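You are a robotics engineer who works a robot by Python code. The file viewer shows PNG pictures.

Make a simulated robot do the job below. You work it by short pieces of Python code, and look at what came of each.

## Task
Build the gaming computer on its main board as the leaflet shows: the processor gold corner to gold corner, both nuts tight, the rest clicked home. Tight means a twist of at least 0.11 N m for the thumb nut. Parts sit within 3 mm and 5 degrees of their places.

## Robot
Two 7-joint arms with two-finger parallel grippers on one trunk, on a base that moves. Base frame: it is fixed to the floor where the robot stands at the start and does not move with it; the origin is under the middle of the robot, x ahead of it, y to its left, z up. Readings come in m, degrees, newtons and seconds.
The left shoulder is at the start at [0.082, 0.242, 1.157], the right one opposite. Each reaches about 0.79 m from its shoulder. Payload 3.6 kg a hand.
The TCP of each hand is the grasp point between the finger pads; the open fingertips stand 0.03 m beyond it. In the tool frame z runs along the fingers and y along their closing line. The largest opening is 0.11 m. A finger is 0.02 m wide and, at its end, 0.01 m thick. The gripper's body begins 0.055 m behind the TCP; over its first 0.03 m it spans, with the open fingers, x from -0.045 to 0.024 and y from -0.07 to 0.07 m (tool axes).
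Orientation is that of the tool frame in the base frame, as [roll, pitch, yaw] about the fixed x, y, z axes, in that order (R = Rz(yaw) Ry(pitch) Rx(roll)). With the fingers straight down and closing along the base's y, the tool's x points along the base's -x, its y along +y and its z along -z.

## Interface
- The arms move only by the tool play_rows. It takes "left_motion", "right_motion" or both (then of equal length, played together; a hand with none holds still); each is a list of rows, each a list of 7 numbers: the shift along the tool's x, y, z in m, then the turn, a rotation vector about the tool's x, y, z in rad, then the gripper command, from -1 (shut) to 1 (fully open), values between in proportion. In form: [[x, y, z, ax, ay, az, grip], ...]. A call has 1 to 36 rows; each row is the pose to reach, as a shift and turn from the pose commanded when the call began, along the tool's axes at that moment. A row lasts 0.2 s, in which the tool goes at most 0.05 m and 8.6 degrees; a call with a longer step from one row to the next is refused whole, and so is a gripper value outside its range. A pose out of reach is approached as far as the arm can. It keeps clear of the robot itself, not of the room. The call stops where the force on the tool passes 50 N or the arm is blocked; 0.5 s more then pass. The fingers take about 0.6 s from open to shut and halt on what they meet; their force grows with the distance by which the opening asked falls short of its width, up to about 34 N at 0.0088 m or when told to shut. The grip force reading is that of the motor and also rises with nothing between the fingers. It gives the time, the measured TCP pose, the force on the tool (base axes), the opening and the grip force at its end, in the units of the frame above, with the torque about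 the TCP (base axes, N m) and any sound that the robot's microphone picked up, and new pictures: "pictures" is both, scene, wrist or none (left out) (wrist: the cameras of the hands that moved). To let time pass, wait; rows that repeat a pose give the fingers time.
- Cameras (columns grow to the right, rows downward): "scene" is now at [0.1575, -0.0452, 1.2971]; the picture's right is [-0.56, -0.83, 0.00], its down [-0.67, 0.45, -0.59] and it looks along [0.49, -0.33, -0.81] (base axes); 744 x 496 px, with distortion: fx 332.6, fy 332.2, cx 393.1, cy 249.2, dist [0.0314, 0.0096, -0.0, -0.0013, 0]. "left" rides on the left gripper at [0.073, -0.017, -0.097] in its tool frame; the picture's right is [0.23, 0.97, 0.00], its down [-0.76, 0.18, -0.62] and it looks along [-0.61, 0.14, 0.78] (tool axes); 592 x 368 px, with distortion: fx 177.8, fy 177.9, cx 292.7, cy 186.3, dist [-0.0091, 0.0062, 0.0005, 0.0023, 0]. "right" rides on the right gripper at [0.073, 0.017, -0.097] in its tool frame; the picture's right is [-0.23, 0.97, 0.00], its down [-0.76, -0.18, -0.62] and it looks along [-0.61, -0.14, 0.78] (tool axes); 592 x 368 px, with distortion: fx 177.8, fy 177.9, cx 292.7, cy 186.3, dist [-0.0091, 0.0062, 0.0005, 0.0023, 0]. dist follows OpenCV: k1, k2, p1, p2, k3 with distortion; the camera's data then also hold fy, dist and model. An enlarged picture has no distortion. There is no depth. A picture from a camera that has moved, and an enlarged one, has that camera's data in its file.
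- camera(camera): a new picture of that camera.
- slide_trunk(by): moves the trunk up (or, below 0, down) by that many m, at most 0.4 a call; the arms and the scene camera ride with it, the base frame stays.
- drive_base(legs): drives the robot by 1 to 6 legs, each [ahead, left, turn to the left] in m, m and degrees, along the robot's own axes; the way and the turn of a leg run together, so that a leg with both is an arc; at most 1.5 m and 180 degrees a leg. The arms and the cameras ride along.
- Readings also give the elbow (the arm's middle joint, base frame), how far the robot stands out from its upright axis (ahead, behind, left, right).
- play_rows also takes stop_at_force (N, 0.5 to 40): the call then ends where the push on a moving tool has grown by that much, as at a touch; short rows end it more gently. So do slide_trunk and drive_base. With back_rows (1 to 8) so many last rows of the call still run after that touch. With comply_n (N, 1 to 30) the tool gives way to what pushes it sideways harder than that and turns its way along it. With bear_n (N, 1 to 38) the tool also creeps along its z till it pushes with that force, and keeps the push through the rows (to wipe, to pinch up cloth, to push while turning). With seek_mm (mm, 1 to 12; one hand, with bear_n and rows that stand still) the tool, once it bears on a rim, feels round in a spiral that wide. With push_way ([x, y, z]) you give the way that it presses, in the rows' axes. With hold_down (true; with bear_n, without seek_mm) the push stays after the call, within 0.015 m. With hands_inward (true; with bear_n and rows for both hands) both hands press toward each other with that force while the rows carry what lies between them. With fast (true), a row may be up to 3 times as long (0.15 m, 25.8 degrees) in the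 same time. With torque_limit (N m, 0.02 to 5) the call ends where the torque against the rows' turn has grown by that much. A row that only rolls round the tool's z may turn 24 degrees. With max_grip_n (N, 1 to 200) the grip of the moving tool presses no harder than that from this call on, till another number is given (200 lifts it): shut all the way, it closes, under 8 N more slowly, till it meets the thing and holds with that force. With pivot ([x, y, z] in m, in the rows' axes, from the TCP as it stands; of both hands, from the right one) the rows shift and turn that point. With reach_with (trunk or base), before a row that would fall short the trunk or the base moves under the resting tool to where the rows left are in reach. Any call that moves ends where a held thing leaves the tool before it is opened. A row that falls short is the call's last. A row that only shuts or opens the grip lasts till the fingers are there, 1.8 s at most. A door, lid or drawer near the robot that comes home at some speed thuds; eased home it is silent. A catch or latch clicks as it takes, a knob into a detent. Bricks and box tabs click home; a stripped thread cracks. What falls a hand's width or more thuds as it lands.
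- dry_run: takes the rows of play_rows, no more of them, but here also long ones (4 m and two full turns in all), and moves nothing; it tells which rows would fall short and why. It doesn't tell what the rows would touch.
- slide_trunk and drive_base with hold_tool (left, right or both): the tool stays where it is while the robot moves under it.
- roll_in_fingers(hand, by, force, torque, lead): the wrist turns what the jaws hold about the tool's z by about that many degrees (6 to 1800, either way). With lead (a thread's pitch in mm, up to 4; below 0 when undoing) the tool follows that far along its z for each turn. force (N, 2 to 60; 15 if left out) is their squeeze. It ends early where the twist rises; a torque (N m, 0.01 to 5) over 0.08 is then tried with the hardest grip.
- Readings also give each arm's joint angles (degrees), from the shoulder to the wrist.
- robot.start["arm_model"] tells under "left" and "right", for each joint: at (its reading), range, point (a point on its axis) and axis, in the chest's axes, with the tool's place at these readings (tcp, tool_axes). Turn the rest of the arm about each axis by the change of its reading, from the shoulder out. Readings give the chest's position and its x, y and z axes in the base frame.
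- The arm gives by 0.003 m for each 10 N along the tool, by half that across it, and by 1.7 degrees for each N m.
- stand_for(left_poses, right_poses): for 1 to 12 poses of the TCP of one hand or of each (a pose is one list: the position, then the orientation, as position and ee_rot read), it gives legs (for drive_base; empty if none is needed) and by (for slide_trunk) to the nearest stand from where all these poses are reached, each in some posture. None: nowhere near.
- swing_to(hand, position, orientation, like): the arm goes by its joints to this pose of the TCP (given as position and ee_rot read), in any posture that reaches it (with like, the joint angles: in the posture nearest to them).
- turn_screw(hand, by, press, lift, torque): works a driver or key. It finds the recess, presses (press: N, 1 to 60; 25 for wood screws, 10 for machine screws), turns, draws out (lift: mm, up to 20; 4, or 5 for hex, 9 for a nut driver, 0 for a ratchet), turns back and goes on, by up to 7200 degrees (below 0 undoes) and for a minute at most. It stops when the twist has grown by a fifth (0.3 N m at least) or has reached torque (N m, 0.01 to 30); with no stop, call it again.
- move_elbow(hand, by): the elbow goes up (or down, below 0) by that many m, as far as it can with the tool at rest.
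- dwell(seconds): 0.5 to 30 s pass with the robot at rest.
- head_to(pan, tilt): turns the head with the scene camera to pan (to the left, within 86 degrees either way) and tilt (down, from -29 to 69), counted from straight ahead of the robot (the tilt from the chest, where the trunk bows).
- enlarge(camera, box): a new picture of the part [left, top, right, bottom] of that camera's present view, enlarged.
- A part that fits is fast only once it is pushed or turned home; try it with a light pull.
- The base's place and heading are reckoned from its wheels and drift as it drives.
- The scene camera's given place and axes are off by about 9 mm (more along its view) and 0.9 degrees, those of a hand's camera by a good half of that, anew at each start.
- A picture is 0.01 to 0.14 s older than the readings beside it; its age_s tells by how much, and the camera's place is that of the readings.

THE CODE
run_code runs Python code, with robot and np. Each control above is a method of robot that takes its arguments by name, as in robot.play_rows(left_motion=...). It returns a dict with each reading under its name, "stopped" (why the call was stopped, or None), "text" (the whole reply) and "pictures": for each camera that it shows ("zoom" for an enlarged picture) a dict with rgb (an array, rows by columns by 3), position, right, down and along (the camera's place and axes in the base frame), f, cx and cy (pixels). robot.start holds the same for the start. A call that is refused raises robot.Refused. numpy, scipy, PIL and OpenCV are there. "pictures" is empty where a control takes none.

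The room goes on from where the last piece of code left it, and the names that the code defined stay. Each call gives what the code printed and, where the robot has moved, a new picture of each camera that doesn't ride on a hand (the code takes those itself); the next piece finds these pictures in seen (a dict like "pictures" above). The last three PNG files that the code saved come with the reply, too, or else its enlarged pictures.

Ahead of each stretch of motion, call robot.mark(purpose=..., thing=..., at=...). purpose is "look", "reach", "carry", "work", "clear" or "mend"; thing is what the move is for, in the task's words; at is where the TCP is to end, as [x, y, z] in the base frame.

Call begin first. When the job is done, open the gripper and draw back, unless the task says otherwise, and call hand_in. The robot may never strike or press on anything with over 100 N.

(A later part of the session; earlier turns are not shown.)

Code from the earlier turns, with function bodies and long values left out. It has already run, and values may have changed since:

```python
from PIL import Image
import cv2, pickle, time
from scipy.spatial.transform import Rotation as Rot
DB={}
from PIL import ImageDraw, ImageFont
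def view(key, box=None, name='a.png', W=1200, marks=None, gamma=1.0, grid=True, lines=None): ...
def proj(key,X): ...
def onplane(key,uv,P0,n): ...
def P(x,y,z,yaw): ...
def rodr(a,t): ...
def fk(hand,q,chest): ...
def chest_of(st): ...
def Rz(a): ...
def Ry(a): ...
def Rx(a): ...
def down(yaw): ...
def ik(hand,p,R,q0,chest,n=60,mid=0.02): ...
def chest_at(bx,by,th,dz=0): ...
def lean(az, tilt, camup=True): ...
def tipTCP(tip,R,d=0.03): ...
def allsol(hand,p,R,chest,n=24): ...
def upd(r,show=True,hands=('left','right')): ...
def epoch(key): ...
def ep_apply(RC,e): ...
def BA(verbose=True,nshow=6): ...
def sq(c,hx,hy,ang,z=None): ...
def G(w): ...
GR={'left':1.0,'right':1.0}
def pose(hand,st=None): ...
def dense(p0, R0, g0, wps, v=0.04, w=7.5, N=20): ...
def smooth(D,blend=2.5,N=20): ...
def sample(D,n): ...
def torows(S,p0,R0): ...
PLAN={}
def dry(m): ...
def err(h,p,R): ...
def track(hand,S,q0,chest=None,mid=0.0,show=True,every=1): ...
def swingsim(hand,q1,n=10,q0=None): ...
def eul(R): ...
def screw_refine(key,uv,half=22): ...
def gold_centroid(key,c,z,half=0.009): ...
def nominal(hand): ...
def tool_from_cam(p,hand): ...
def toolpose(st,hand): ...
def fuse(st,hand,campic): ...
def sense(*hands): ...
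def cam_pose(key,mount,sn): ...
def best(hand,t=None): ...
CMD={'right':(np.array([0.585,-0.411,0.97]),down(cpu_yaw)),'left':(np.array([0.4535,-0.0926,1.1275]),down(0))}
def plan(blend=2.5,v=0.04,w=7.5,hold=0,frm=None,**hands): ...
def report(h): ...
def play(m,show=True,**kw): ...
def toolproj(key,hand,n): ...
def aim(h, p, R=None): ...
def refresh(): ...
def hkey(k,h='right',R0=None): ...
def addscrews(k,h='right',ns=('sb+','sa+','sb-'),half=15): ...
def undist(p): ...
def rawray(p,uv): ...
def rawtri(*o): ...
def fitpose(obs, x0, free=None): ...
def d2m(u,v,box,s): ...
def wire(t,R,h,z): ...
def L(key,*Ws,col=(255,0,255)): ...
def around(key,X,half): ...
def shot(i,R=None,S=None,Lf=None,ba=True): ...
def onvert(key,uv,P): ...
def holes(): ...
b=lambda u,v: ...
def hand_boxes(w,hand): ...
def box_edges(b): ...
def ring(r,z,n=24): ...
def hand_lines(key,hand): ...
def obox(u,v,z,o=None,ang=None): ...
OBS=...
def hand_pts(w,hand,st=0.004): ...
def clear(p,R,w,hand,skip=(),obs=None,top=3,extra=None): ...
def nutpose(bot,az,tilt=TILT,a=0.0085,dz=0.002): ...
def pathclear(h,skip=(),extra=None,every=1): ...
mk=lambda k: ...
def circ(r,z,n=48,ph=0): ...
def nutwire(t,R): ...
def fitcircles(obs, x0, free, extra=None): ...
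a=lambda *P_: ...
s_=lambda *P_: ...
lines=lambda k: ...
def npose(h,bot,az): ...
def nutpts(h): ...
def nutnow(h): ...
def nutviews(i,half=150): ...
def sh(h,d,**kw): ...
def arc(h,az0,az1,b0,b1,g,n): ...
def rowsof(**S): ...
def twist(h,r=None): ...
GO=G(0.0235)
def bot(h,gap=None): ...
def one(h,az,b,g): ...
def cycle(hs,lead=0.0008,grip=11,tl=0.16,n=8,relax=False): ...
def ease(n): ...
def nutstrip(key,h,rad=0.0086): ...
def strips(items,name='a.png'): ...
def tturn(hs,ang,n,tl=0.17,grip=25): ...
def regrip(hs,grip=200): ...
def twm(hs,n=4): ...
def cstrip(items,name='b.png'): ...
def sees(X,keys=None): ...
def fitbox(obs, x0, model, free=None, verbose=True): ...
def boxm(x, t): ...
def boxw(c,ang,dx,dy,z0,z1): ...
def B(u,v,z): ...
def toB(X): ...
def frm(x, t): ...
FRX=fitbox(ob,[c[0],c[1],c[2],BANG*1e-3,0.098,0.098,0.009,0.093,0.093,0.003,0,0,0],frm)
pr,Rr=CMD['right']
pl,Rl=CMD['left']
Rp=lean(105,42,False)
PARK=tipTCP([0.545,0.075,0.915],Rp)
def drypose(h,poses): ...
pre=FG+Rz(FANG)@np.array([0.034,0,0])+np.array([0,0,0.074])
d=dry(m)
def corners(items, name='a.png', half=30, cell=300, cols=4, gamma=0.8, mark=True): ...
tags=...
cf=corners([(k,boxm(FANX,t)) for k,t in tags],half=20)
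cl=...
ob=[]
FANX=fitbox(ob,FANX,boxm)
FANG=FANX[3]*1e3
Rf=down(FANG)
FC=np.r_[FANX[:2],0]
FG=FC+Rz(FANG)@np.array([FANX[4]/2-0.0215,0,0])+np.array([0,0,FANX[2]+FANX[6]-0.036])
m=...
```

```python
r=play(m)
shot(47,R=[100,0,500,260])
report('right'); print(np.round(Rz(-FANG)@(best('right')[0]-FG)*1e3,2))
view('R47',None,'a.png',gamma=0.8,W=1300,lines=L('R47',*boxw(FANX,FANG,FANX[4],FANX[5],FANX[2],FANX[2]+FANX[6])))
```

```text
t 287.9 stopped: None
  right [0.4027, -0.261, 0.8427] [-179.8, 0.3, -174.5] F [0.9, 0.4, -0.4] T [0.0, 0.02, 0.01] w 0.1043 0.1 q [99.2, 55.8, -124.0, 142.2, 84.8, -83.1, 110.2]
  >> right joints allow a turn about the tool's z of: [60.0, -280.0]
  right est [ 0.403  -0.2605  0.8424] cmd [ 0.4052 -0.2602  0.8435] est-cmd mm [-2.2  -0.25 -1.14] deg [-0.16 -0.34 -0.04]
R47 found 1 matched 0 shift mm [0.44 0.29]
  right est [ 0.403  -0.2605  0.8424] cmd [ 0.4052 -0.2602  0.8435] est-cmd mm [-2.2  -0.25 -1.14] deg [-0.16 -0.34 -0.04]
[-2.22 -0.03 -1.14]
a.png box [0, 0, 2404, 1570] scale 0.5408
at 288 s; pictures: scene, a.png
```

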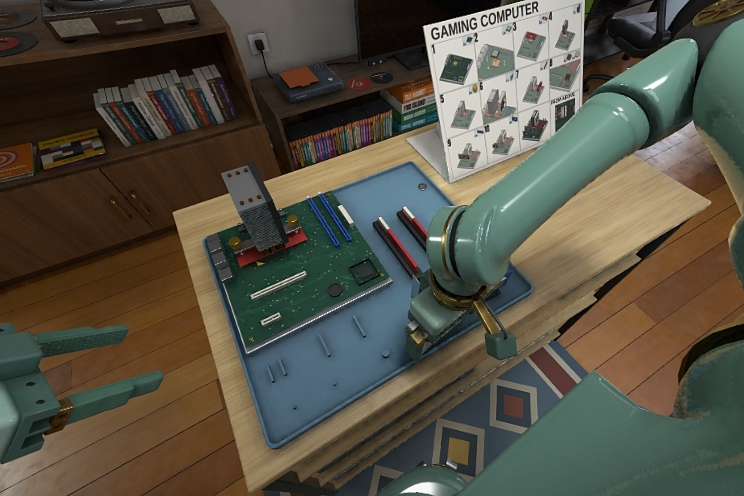

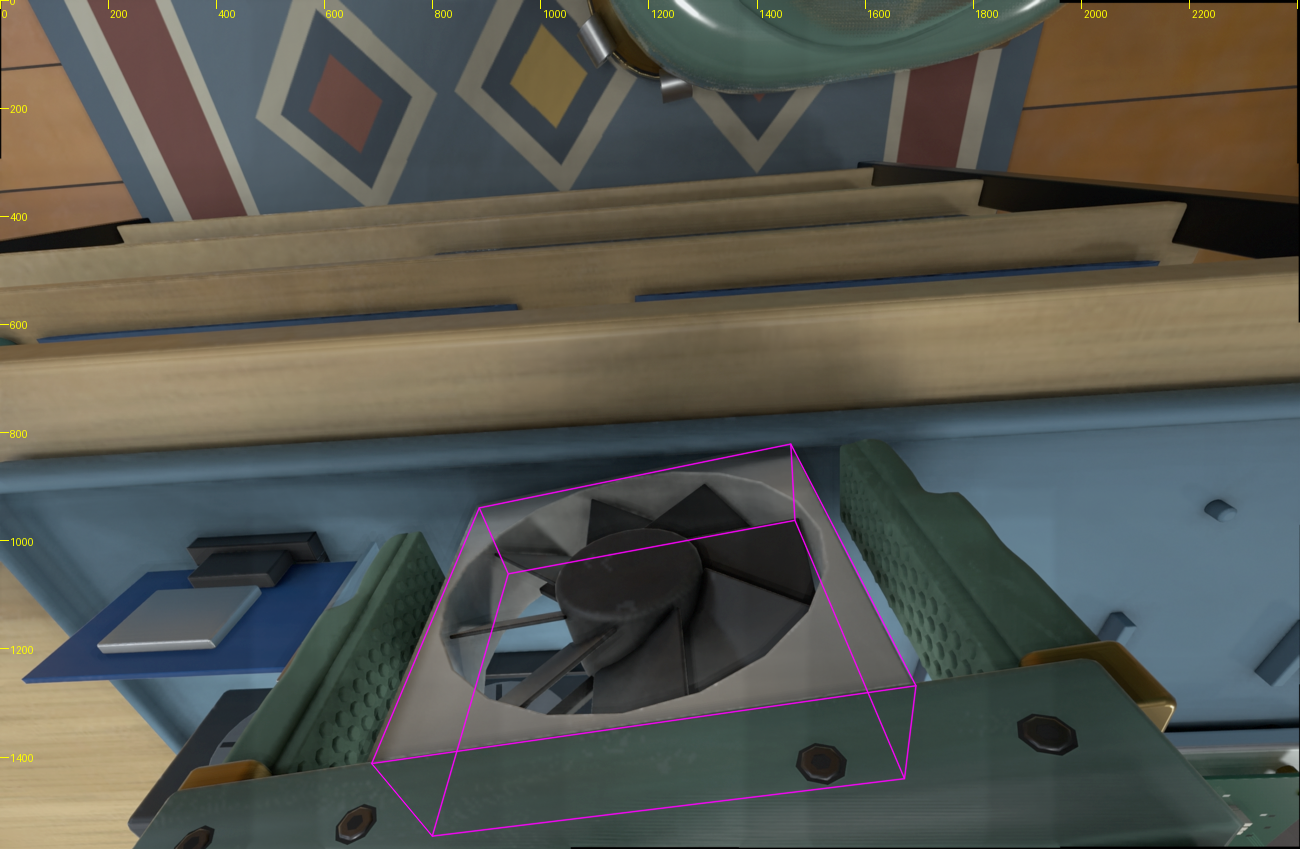

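```python
pe,Re=best('right')
Cf=np.r_[FANX[:2],FANX[2]+FANX[6]/2]
FH=Re.T@(Cf-pe); FHR=Re.T@Rz(FANG); FH[1]=0; print(FH*1e3)
FA=-3.65; FRC=FRX[:3].copy(); UF=Rz(FA)@np.array([1.,0,0]); VF=Rz(FA)@np.array([0,1.,0])
def fanpose(gap,dx=0,dz=0):
    Rfan=Rz(90+FA); R=Rfan@FHR.T; c=FRC-VF*(gap+0.0124)+UF*dx+np.array([0,0,dz])
    return dict(p=c-R@FH,R=R)
def boxpts(hx,hy,hz,st=0.004):
    g=[np.linspace(-a,a,max(2,int(np.ceil(2*a/st))+1)) for a in(hx,hy,hz)]
    A=np.stack(np.meshgrid(*g,indexing='ij'),-1); m=np.ones(A.shape[:3],bool); m[1:-1,1:-1,1:-1]=False; return A[m]
FP=boxpts(0.0125,0.046,0.0455)@FHR.T+FH
p0=CMD['right'][0]; Rt=fanpose(0)['R']
def slerp(Ra,Rb,t): return Rot.from_rotvec(t*Rot.from_matrix(Rb@Ra.T).as_rotvec()).as_matrix()@Ra
m0=plan(right=[dict(g=-1,n=1)],blend=0.1,hold=1)
GRs=GR['right']; GR['right']=-1
m=plan(right=[dict(p=p0+np.array([0.003,0.002,0.016]),v=0.012),dict(p=np.array([0.428,-0.222,0.895]),R=slerp(Rf,Rt,0.05),v=0.028),dict(p=np.array([0.47,-0.185,0.93]),R=slerp(Rf,Rt,0.25),v=0.035),
  dict(p=fanpose(0.026,-0.07,0.012)['p'],R=slerp(Rf,Rt,0.92)),dict(**fanpose(0.018,-0.004,0.002),v=0.03),dict(**fanpose(0.006),v=0.01)],blend=1.8,hold=1)
GR['right']=GRs
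dry(m)
for s in PLAN['right']: print(np.round(s[:3],4),clear(s[:3],Rot.from_quat(s[3:7]).as_matrix(),0.092,'right',top=3,extra=FP,skip=('fan',)))
print(m0)
```

```text
[-11.2812   0.       8.3596]
rows 19 | every row is in reach
[ 0.4059 -0.2598  0.8469] [(4.4, 'floor', 'held'), (14.4, 'wifibr', 'fin'), (14.9, 'wifi', 'fin')]
[ 0.4087 -0.2564  0.8576] [(15.0, 'floor', 'held'), (17.4, 'wifibr', 'fin'), (18.5, 'wifi', 'fin')]
[ 0.416  -0.2439  0.8735] [(19.7, 'gpu', 'held'), (23.8, 'gpubr', 'held'), (30.8, 'wifibr', 'fin')]
[ 0.4274 -0.2257  0.8913] [(7.5, 'gpu', 'held'), (8.3, 'gpubr', 'held'), (48.8, 'floor', 'held')]
[ 0.4439 -0.208   0.9082] [(9.2, 'gpubr', 'held'), (9.7, 'gpu', 'held'), (53.8, 'ramA', 'held')]
[ 0.4636 -0.1923  0.923 ] [(24.9, 'gpubr', 'held'), (28.2, 'gpu', 'held'), (65.6, 'board', 'held')]
[ 0.4846 -0.1848  0.9294] [(42.8, 'gpubr', 'held'), (47.0, 'gpu', 'held'), (63.9, 'board', 'held')]
[ 0.5068 -0.1837  0.9292] [(63.2, 'board', 'held'), (63.7, 'gpubr', 'tip'), (67.7, 'gpu', 'held')]
[ 0.529  -0.183   0.9287] [(62.7, 'board', 'held'), (70.7, 'slots', 'held'), (83.8, 'pcie', 'held')]
[ 0.5512 -0.1822  0.9282] [(56.4, 'slots', 'held'), (62.2, 'board', 'held'), (70.3, 'pcie', 'held')]
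[ 0.5734 -0.1814  0.9277] [(49.4, 'slots', 'held'), (55.1, 'frame', 'blk'), (60.4, 'fins', 'blk')]
[ 0.5956 -0.1807  0.9272] [(40.0, 'frame', 'blk'), (44.8, 'fins', 'blk'), (47.4, 'slots', 'held')]
[ 0.618  -0.1799  0.9265] [(29.4, 'frame', 'blk'), (31.0, 'nutright', 'held'), (32.9, 'fins', 'blk')]
[ 0.6436 -0.1787  0.9242] [(15.9, 'nutright', 'held'), (24.5, 'frame', 'held'), (26.1, 'fins', 'blk')]
[ 0.6725 -0.177   0.92  ] [(11.7, 'nutright', 'held'), (19.6, 'frame', 'held'), (20.6, 'fins', 'blk')]
[ 0.6936 -0.173   0.9165] [(8.2, 'nutright', 'held'), (14.8, 'frame', 'held'), (16.7, 'fins', 'blk')]
[ 0.7004 -0.1666  0.9148] [(6.5, 'nutright', 'held'), (8.3, 'frame', 'held'), (13.2, 'base', 'held')]
[ 0.7014 -0.164   0.9144] [(5.6, 'frame', 'held'), (6.1, 'nutright', 'held'), (10.5, 'base', 'held')]
[ 0.7014 -0.164   0.9144] [(5.6, 'frame', 'held'), (6.1, 'nutright', 'held'), (10.5, 'base', 'held')]
{'right_motion': [[0.0, 0.0, 0.0, 1.288193785479014e-17, 1.2755003457303119e-17, 3.689067240626225e-17, -0.0545454545454549], [0.0, 0.0, 0.0, 1.288193785479014e-17, 1.2755003457303119e-17, 3.689067240626225e-17, -1.0], [0.0, 0.0, 0.0, 1.288193785479014e-17, 1.2755003457303119e-17, 3.689067240626225e-17, -1.0]]}
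at 288 s; pictures: scene
```

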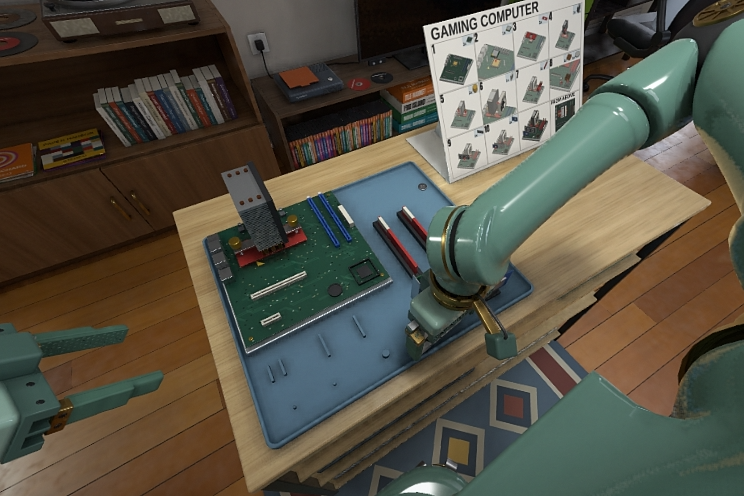

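```python
GR['right']=-1
m=plan(right=[dict(p=p0+np.array([0.002,0.002,0.016]),v=0.012),dict(p=np.array([0.419,-0.21,0.888]),R=slerp(Rf,Rt,0.02),v=0.03),dict(p=np.array([0.458,-0.168,0.932]),R=slerp(Rf,Rt,0.17),v=0.035),
  dict(p=fanpose(0.026,-0.07,0.012)['p'],R=slerp(Rf,Rt,0.92)),dict(**fanpose(0.018,-0.004,0.002),v=0.03),dict(**fanpose(0.006),v=0.01)],blend=1.8,hold=1)
m['right_motion']=[[0,0,0,0,0,0,-1.0]]*2+m['right_motion']
d=dry(m); pathclear('right',extra=FP,skip=('fan','floor'))
mn=min(clear(s[:3],Rot.from_quat(s[3:7]).as_matrix(),0.092,'right',top=1,extra=FP,obs={k:OBS[k] for k in('gpu','gpubr','wifi','wifibr')})[0][0] for s in PLAN['right']); print(mn)
if 'every row' in d['text'] and mn>11:
    robot.mark(purpose='carry',thing='fan',at=[float(x) for x in fanpose(-0.008)['p']])
    r=play(m,max_grip_n=200)
    shot(48,R=[100,0,500,260],S=[195,140,400,320],Lf=[200,100,420,230])
    def fannow():
        pe,Re=best('right'); return pe+Re@FH,Re@FHR
    def wirebox(c,R,h):
        V=lambda i,j,k:c+R@(np.array([i,j,k])*h)
        return [np.array([V(1,1,k),V(1,-1,k),V(-1,-1,k),V(-1,1,k),V(1,1,k)]) for k in(1,-1)]+[np.array([V(i,j,1),V(i,j,-1)]) for i in(1,-1) for j in(1,-1)]
    FHALF=np.array([0.0124,0.04587,0.04545])
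    def fanviews(i):
        W=wirebox(*fannow(),FHALF); Wf=wirebox(FRC+VF*0.0044,Rz(FA),np.array([0.04878,0.0044,0.04866]))
        for k,n,hf in(('R','a.png',620),('S','b.png',350),('L','c.png',200)):
            kk=k+str(i)
            if kk in DB: view(kk,around(kk,fannow()[0],hf),n,gamma=0.75,W=1000,lines=L(kk,*W)+L(kk,*Wf,col=(0,255,255)))
    fanviews(48)
```

```text
rows 22 | every row is in reach
right [(1, 30.1, 'gpu', 'held'), (2, 28.6, 'gpu', 'held'), (3, 24.9, 'gpu', 'held'), (4, 17.1, 'gpubr', 'held'), (5, 24.3, 'gpubr', 'held'), (6, 38.8, 'gpubr', 'held'), (7, 50.2, 'gpubr', 'held'), (8, 60.7, 'gpubr', 'held'), (9, 64.1, 'board', 'held'), (10, 63.5, 'board', 'held'), (11, 56.5, 'slots', 'held'), (12, 49.5, 'slots', 'held'), (13, 37.3, 'frame', 'blk'), (14, 28.5, 'frame', 'blk'), (15, 15.7, 'nutright', 'held'), (16, 11.5, 'nutright', 'held'), (17, 8.1, 'nutright', 'held'), (18, 6.5, 'nutright', 'held'), (19, 5.6, 'frame', 'held'), (20, 5.6, 'frame', 'held')]
14.4
t 292.7 stopped: None
  right [0.7014, -0.1666, 0.9129] [-179.6, 0.4, -93.9] F [0.5, 0.3, -0.9] T [-0.02, 0.0, 0.01] w 0.0917 34.0 q [95.8, 20.7, -94.6, 69.8, 118.9, -99.3, -6.3]
  >> right joints allow a turn about the tool's z of: [200.0, -170.0]
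  right est [ 0.7013 -0.1662  0.9129] cmd [ 0.7014 -0.164   0.9144] est-cmd mm [-0.11 -2.28 -1.45] deg [ 0.01 -0.21 -0.24]
R48 found 41 matched 39 shift mm [-0.43  0.48]
S48 found 72 matched 72 shift mm [0.4  0.19]
L48 found 36 matched 35 shift mm [0.63 0.83]
a.png box [560, 506, 1800, 1746] scale 0.8065
b.png box [174, 0, 874, 700] scale 1.4286
c.png box [469, 388, 869, 788] scale 2.5000
at 293 s; pictures: scene, a.png, b.png, c.png
```

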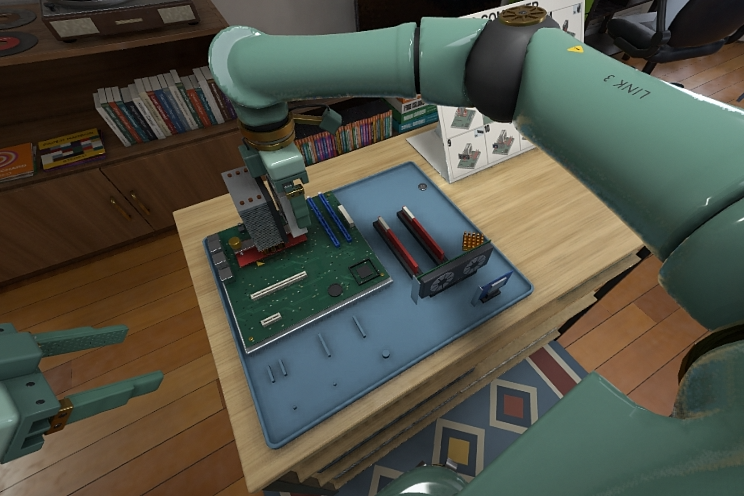

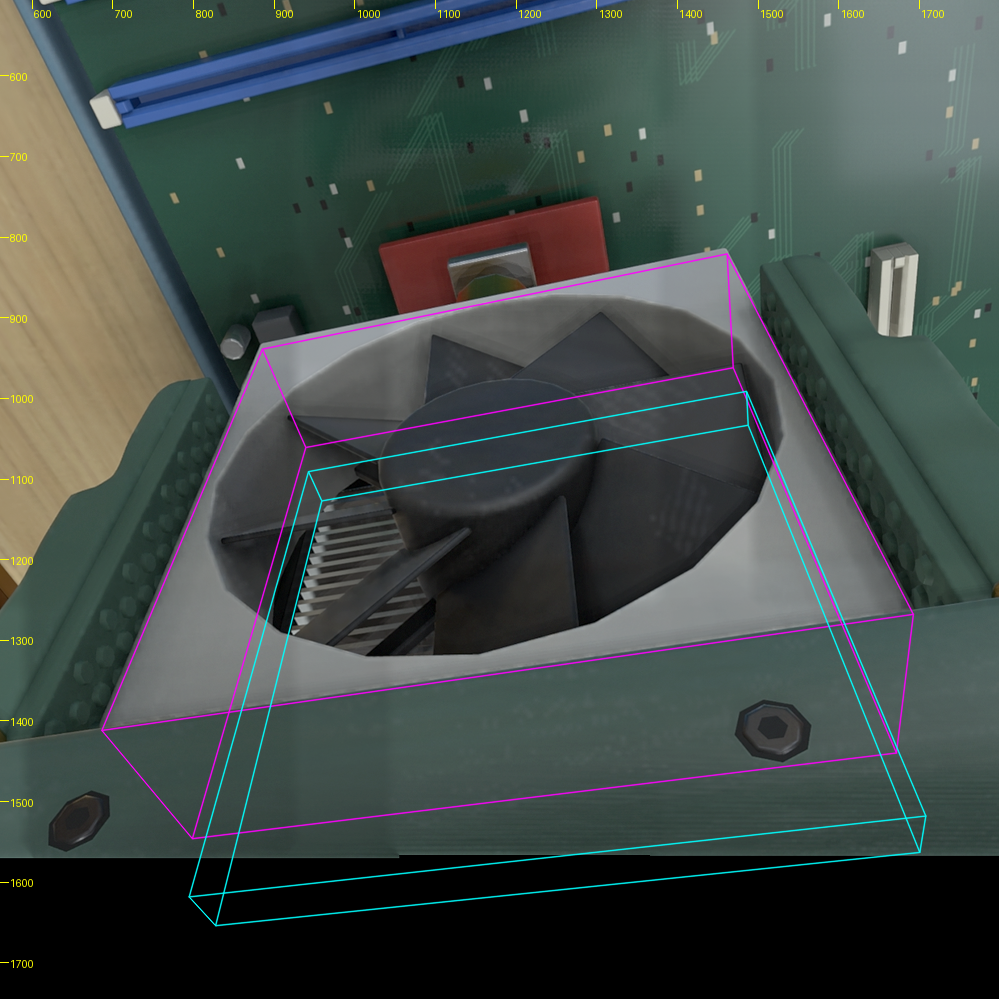

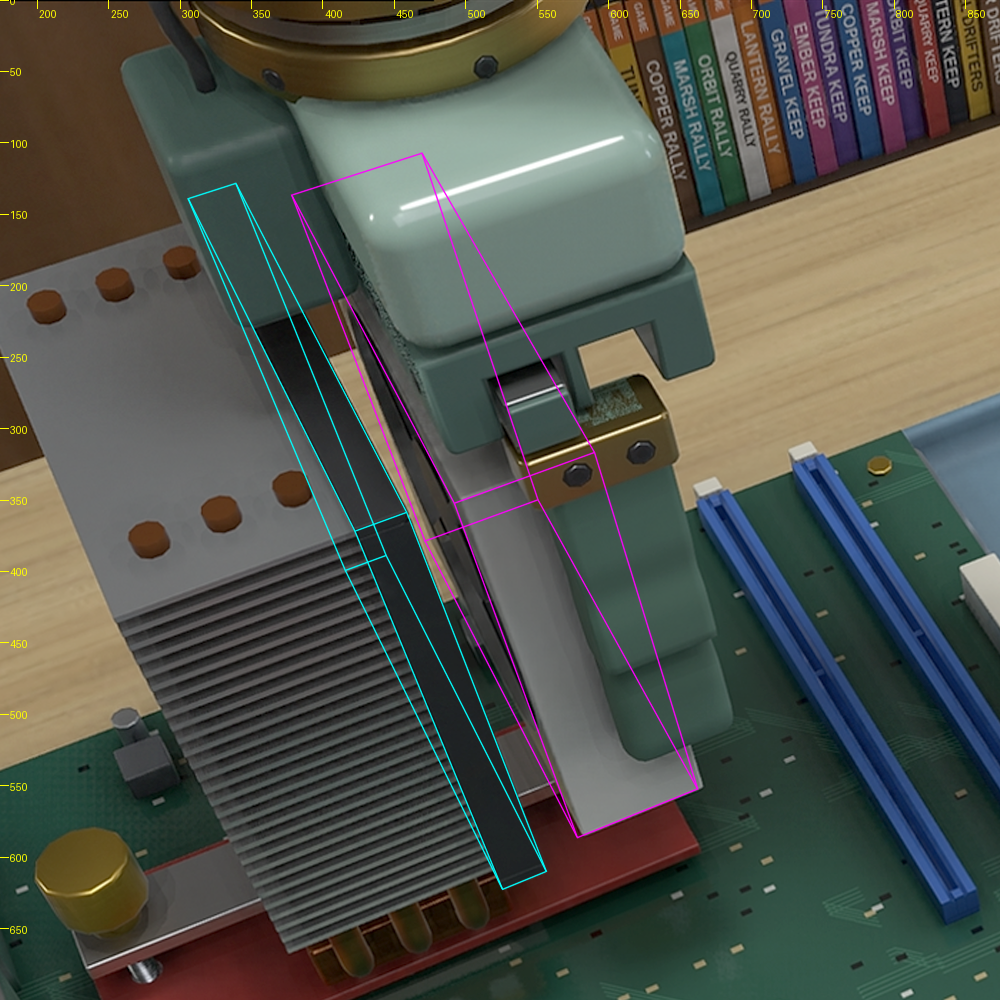

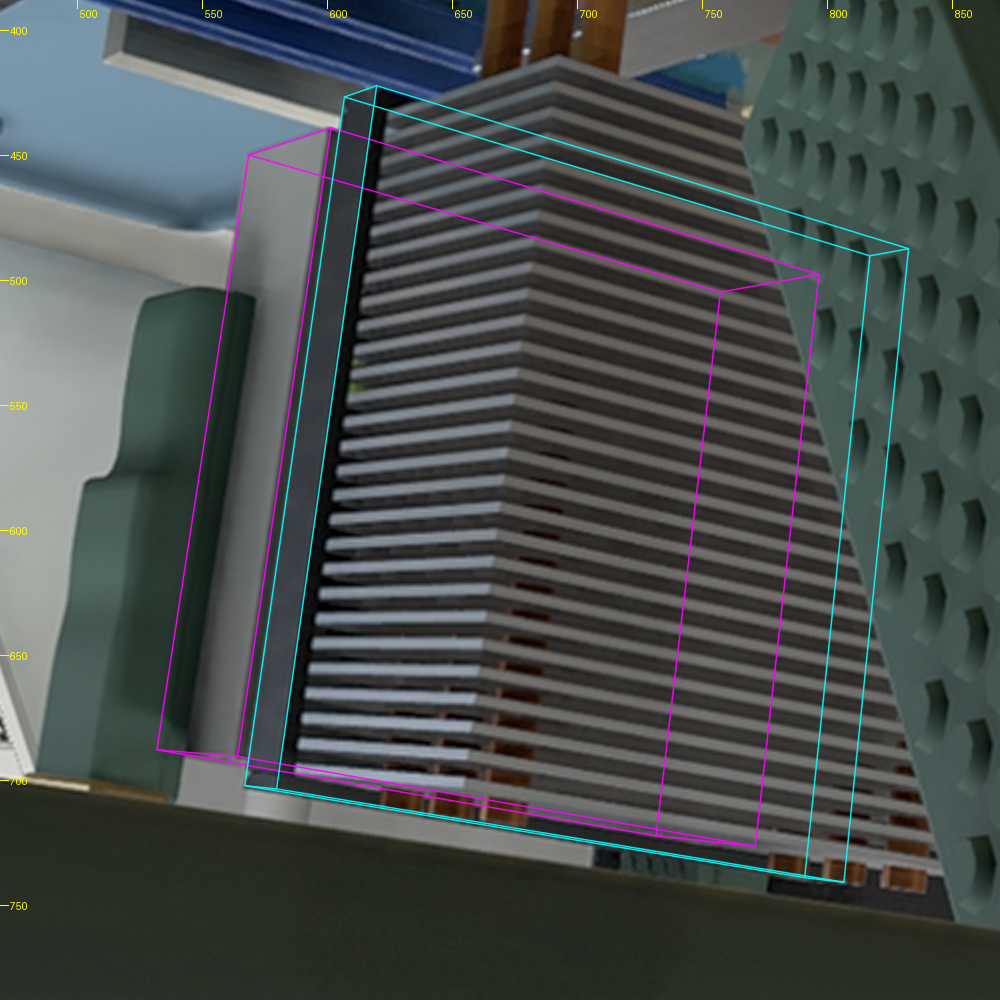

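```python
c,Rn=fannow()
# fan local: +x back, +y -> toward -X world
tags=[('R48',(-1,1,-1)),('R48',(-1,-1,-1)),('S48',(-1,1,-1)),('S48',(1,1,-1)),('S48',(1,1,1)),('L48',(-1,1,-1)),('L48',(1,1,-1)),('R48',(-1,1,0.9)),('R48',(-1,-1,0.9))]
items=[(k,c+Rn@(np.array(t)*FHALF)) for k,t in tags]
items+=[('L48',frm(FRX,(-1,0,-1))),('L48',frm(FRX,(-1,0,1))),('S48',frm(FRX,(-1,0,-1)))]
cf=corners(items,half=20)
```

```text
at 293 s; pictures: a.png
```

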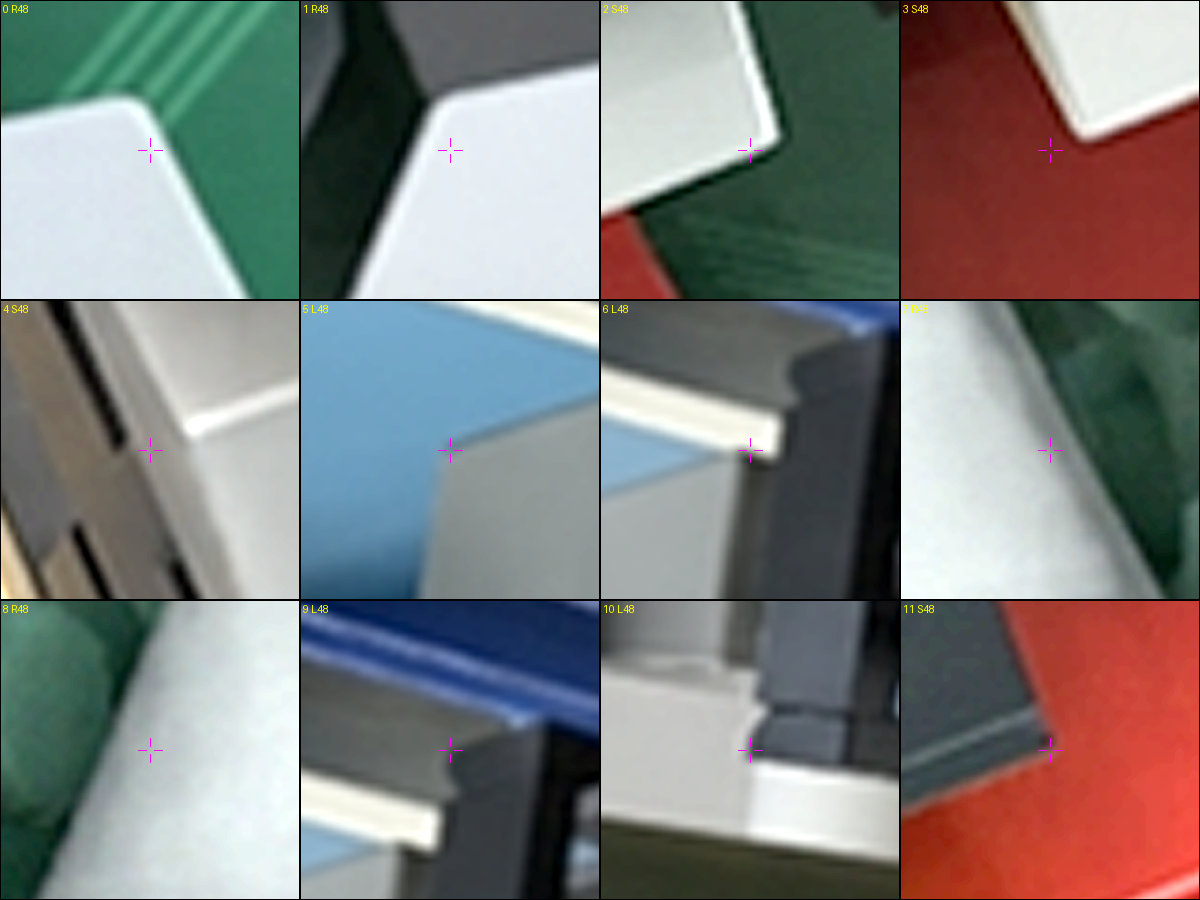

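```python
cl=[(140,92),(438,95),(784,143),(1082,147),(187,428),(443,451),(738,447)]
ob=[]
for (U,V),(k,t) in zip(cl,tags):
    i,kk,uv=cf(U,V); ob.append((kk,np.array(t)*FHALF,uv))
i,kk,uv=cf(726,658)
_,kk,uv=cf(726,658+0)
ob.append((kk,np.array([1,1,1])*FHALF,uv))
c2,R2=fitpose(ob,np.r_[c,Rot.from_matrix(Rn).as_rotvec()])
print('shift',np.round((c2-c)*1e3,2),np.round(np.degrees(Rot.from_matrix(R2@Rn.T).as_rotvec()),2))
pe,Re=best('right'); FH=Re.T@(c2-pe); FHR=Re.T@R2; print(FH*1e3)
def fanrel():
    c,Rn=fannow(); d=Rz(-FA)@(c-FRC); d[1]+=0.0124
    print('fan back-face centre rel. mouth (x,y,z) mm',np.round(d*1e3,2),'rot',np.round(np.degrees(Rot.from_matrix(Rz(-FA)@Rn@Rz(90).T).as_rotvec()),2))
fanrel()
```

```text
res px [-0.  -0.3  0.3 -0.  -0.5 -0.1 -0.1 -0.6 -0.   0.2 -0.2 -0.4  0.1  0.3 -0.  -0.1]
shift [ 0.27 -1.13 -0.58] [0.15 0.37 0.18]
[-10.1647  -0.3376   8.9401]
fan back-face centre rel. mouth (x,y,z) mm [ 0.12 -9.21 -1.24] rot [ 0.14  0.18 -0.01]
at 293 s; pictures: none, as the robot has not moved
```

```python
t=fanpose(0.002); a=aim('right',t['p']); print(a['p']-CMD['right'][0])
tgt=(a['p']+t['p'])/2
m=plan(right=[dict(p=tgt,n=3)],blend=1,hold=1)
r=play(m,stop_at_force=6)
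shot(49,R=[100,0,500,260]); fanrel()
```

```text
[0.0003 0.0072 0.0013]
t 293.9 stopped: None
  right [0.7004, -0.159, 0.9154] [-179.6, 0.4, -94.0] F [1.0, -0.5, -0.7] T [-0.02, 0.04, 0.03] w 0.0917 33.5 q [95.9, 19.8, -94.6, 69.2, 119.1, -99.4, -5.8]
  >> right joints allow a turn about the tool's z of: [200.0, -170.0]
  right est [ 0.7006 -0.1593  0.9148] cmd [ 0.7015 -0.1578  0.9153] est-cmd mm [-0.9  -1.48 -0.5 ] deg [ 0.06 -0.19 -0.34]
R49 found 42 matched 41 shift mm [ 0.45 -0.51]
fan back-face centre rel. mouth (x,y,z) mm [-0.26 -2.81 -0.12] rot [ 0.16  0.17 -0.1 ]
at 294 s; pictures: scene, 1859_zoom.png, 1860_zoom.png, 1861_zoom.png
```

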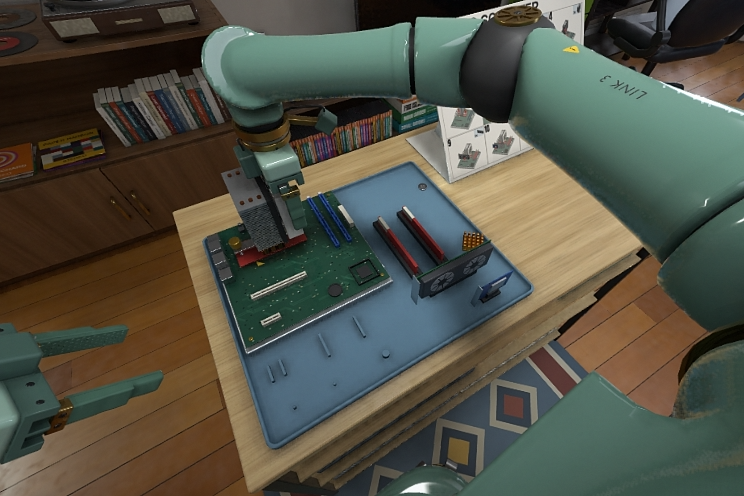

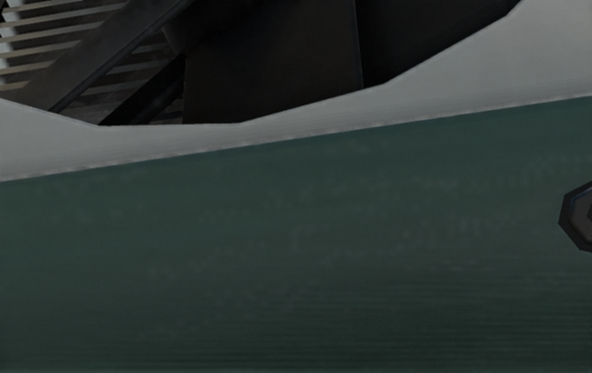

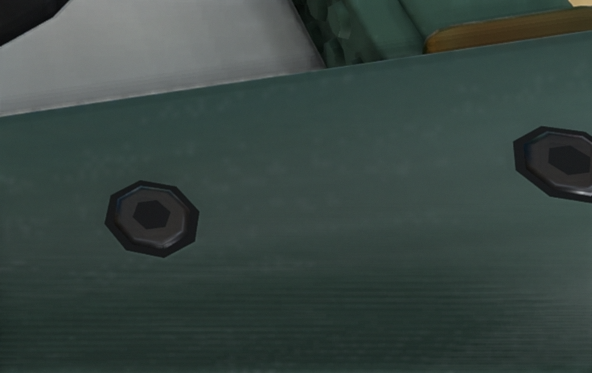

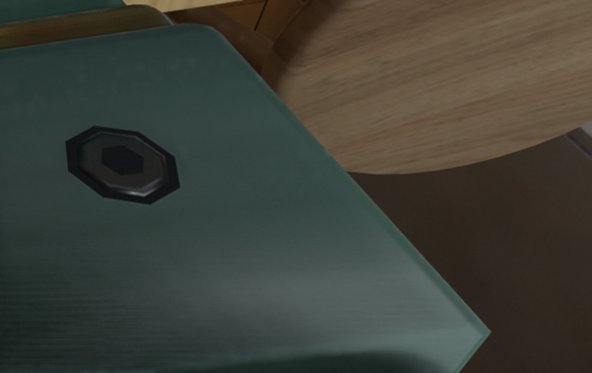

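```python
robot.mark(purpose='work',thing='fan',at=[float(x) for x in fanpose(-0.008)['p']])
def shv(h,d,**kw): return dict(p=CMD[h][0]+np.asarray(d),**kw)
m=plan(right=[shv('right',VF*0.013+UF*0.0002,n=7)],blend=0.5,hold=0)
r=play(m,stop_at_force=10)
shot(50,R=[100,0,500,260],S=[215,160,330,270]); fanrel(); fanviews(50)
```

```text
t 295.7 stopped: None
  right [0.701, -0.1498, 0.9151] [-179.7, -0.2, -94.0] F [-0.3, -6.4, 0.4] T [-0.2, 0.03, 0.02] w 0.0917 34.4 q [96.0, 17.7, -94.8, 67.6, 119.2, -100.0, -5.1]
  >> right joints allow a turn about the tool's z of: [200.0, -170.0]
  >> heard: snap
  right est [ 0.7021 -0.15    0.9152] cmd [ 0.7025 -0.1448  0.9153] est-cmd mm [-0.42 -5.2  -0.05] deg [-0.5  -0.17 -0.37]
R50 found 42 matched 42 shift mm [ 0.13 -0.53]
S50 found 33 matched 33 shift mm [0.31 0.21]
fan back-face centre rel. mouth (x,y,z) mm [ 0.31  6.4  -0.02] rot [-0.38  0.15 -0.17]
a.png box [556, 498, 1796, 1738] scale 0.8065
b.png box [0, -102, 700, 597] scale 1.4286
at 296 s; pictures: scene, a.png, b.png
```

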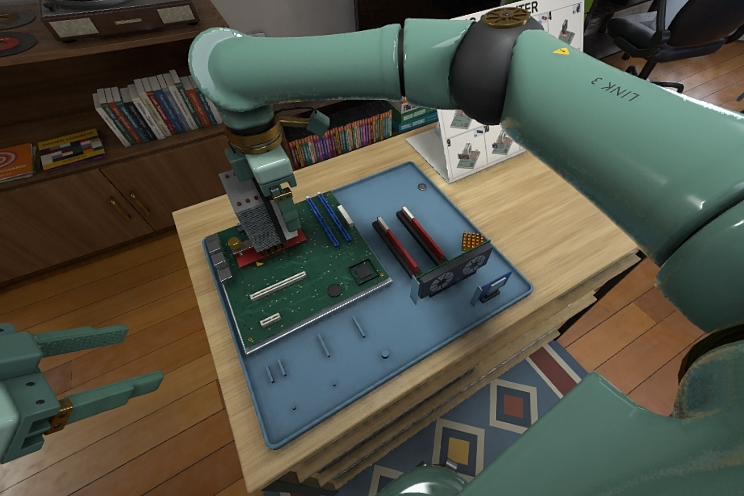

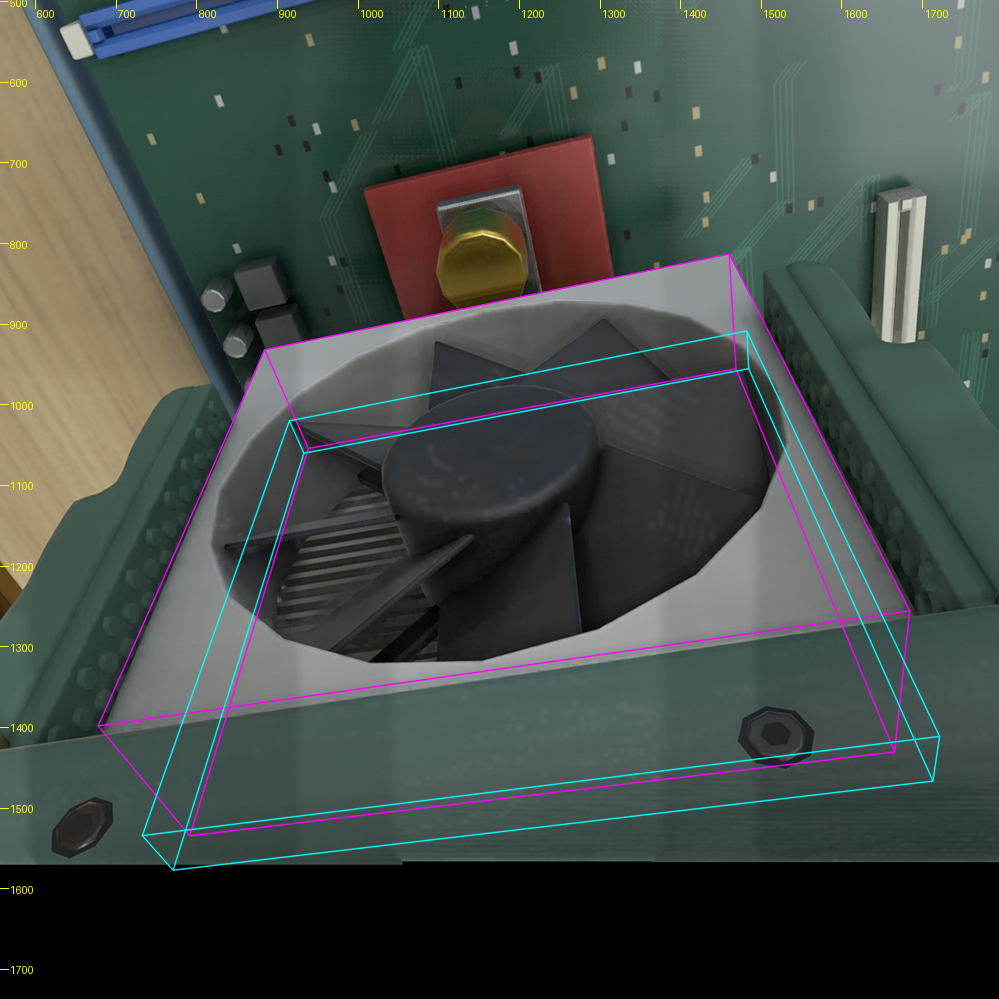

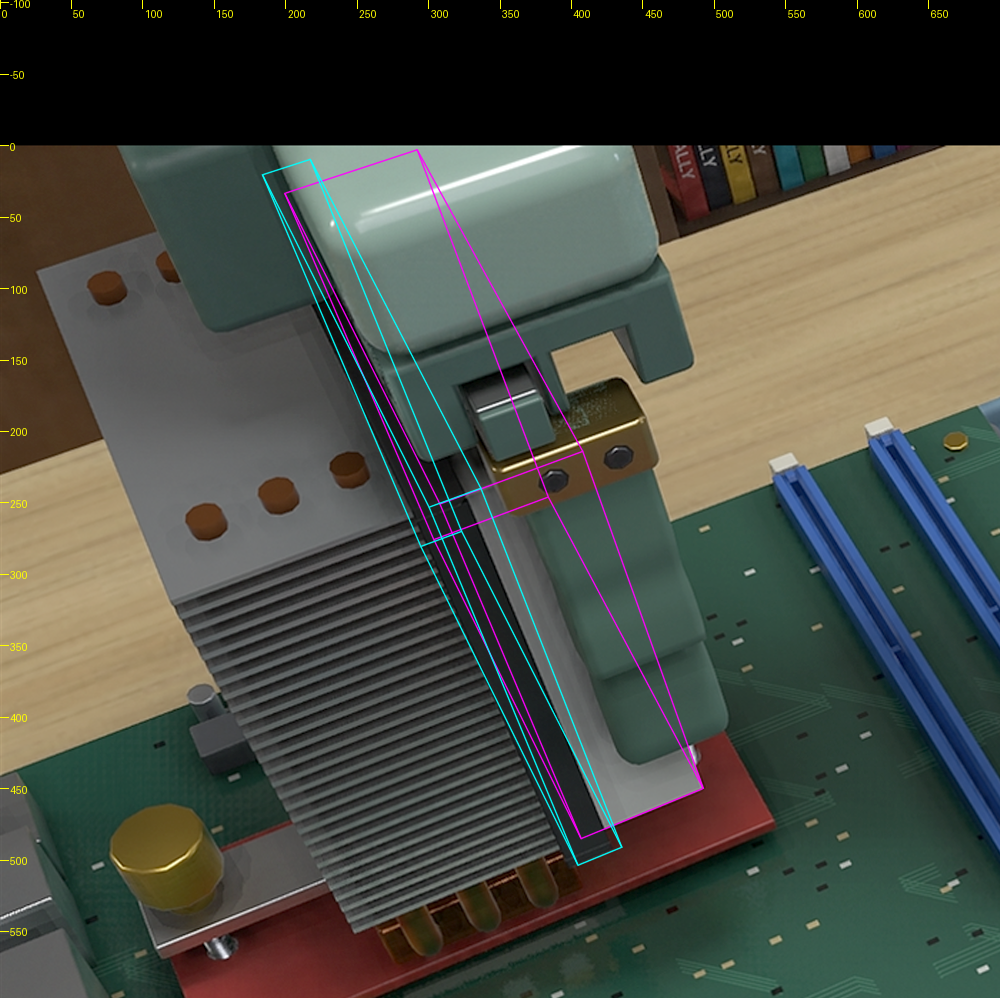

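```python
m=plan(right=[shv('right',-VF*0.0088,n=4)],blend=0.5,hold=2)
r=play(m); print(r.get('right_mean force'))
shot(51,R=[100,0,500,260],S=[215,160,330,270]); fanrel(); fanviews(51)
```

```text
t 297.2 stopped: None
  right [0.7013, -0.1548, 0.9158] [-179.7, 0.4, -94.0] F [0.8, -0.8, -2.7] T [-0.04, 0.03, 0.0] w 0.0917 34.3 q [95.9, 19.1, -94.5, 68.8, 119.2, -99.7, -5.4]
  >> right joints allow a turn about the tool's z of: [200.0, -170.0]
  >> heard: pop
  right est [ 0.7015 -0.1545  0.9159] cmd [ 0.702  -0.1536  0.9153] est-cmd mm [-0.53 -0.88  0.61] deg [ 0.06 -0.12 -0.28]
[0.56, 0.21, -2.6]
R51 found 42 matched 41 shift mm [-0.4  -0.93]
S51 found 32 matched 32 shift mm [0.31 0.12]
fan back-face centre rel. mouth (x,y,z) mm [-0.61  1.84  0.21] rot [ 0.12  0.25 -0.09]
a.png box [556, 498, 1796, 1738] scale 0.8065
b.png box [22, -108, 722, 591] scale 1.4286
at 297 s; pictures: scene, a.png, b.png
```

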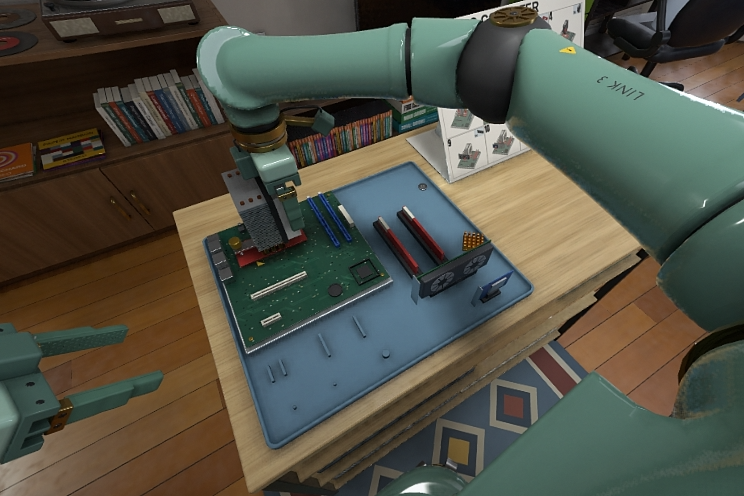

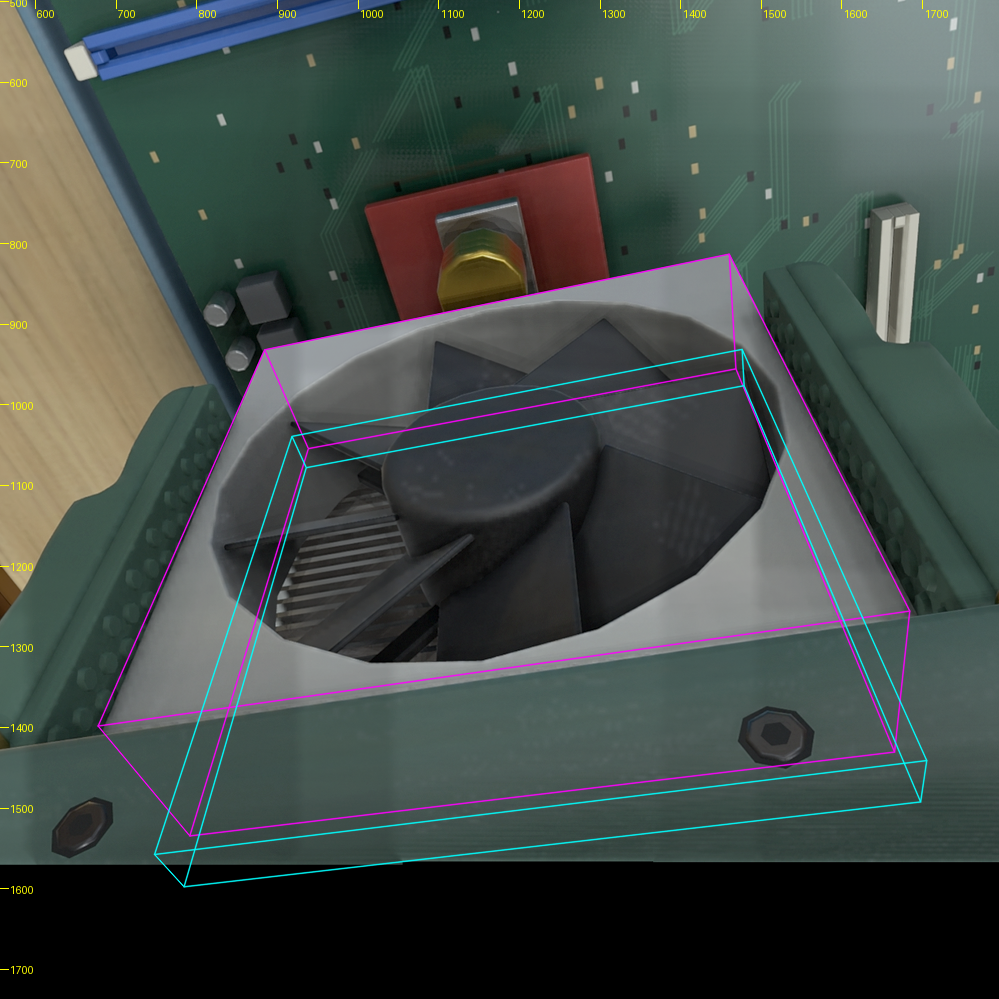

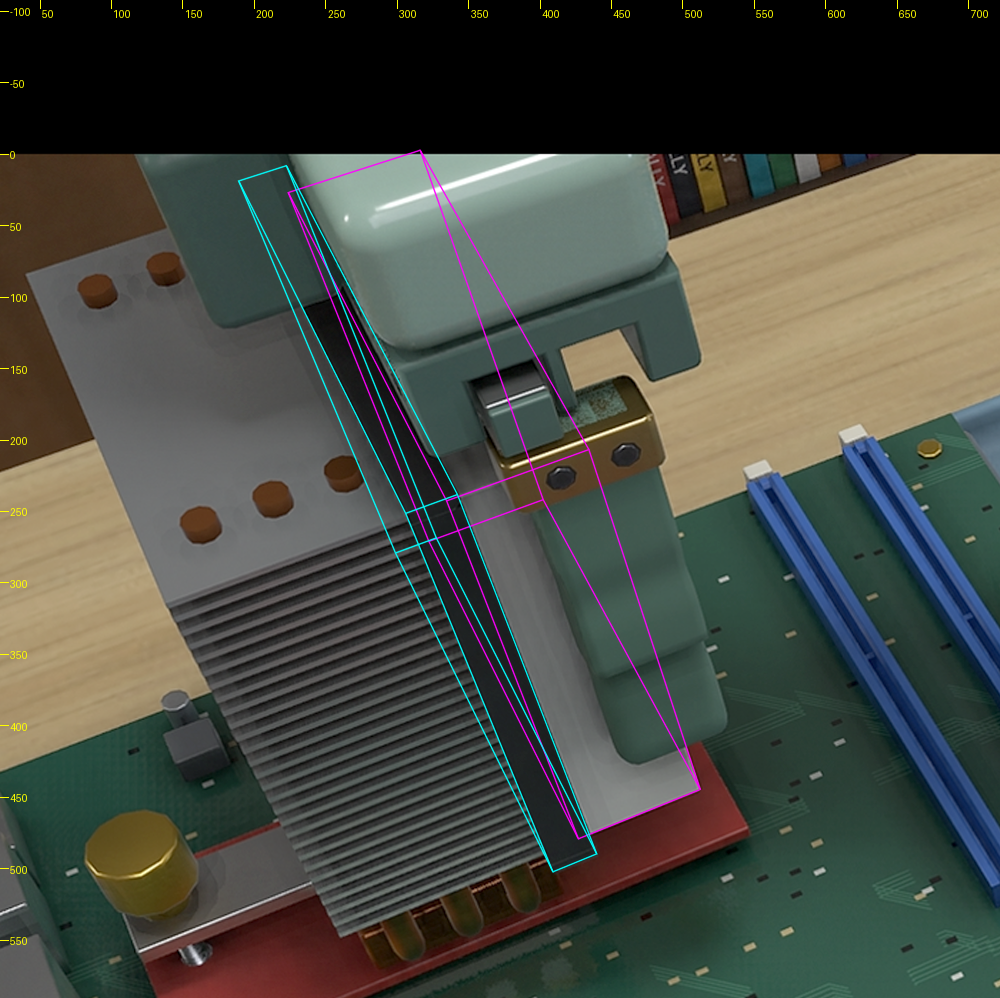

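```python
robot.mark(purpose='mend',thing='fan',at=[float(x) for x in fanpose(-0.0065)['p']])
m=plan(right=[shv('right',VF*0.0115+np.array([0,0,-0.0003]),n=6)],blend=0.5,hold=2)
r=play(m,stop_at_force=14); print(r.get('right_mean force'))
shot(52,R=[100,0,500,260],S=[215,160,330,270]); fanrel(); fanviews(52)
```

```text
t 299.5 stopped: stopped in row 9 (right hand): the force on the tool changed by as much as was asked; the commanded pose now lies on the row's line, as far along as the tool got
  right [0.7029, -0.1515, 0.9157] [-179.8, -0.3, -94.0] F [-1.5, -4.9, -4.9] T [0.09, 0.03, 0.01] w 0.0917 33.7 q [96.0, 17.7, -94.6, 67.2, 119.6, -100.5, -5.2]
  >> right joints allow a turn about the tool's z of: [200.0, -170.0]
  >> heard: snap
  >> stopped in row 9 (right hand): the force on the tool changed by as much as was asked; the commanded pose now lies on the row's line, as far along as the tool got
  right est [ 0.7025 -0.1512  0.9153] cmd [ 0.7027 -0.1421  0.915 ] est-cmd mm [-0.22 -9.1   0.29] deg [-0.56  0.12 -0.42]
  !! stopped; CMD to be re-estimated
[-4.13, -12.93, 2.38]
R52 found 40 matched 40 shift mm [-0.22  0.78]
S52 found 33 matched 33 shift mm [0.31 0.14]
fan back-face centre rel. mouth (x,y,z) mm [0.42 6.41 0.08] rot [-0.42  0.5  -0.14]
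a.png box [556, 498, 1796, 1738] scale 0.8065
b.png box [3, -103, 703, 596] scale 1.4286
at 300 s; pictures: scene, a.png, b.png
```

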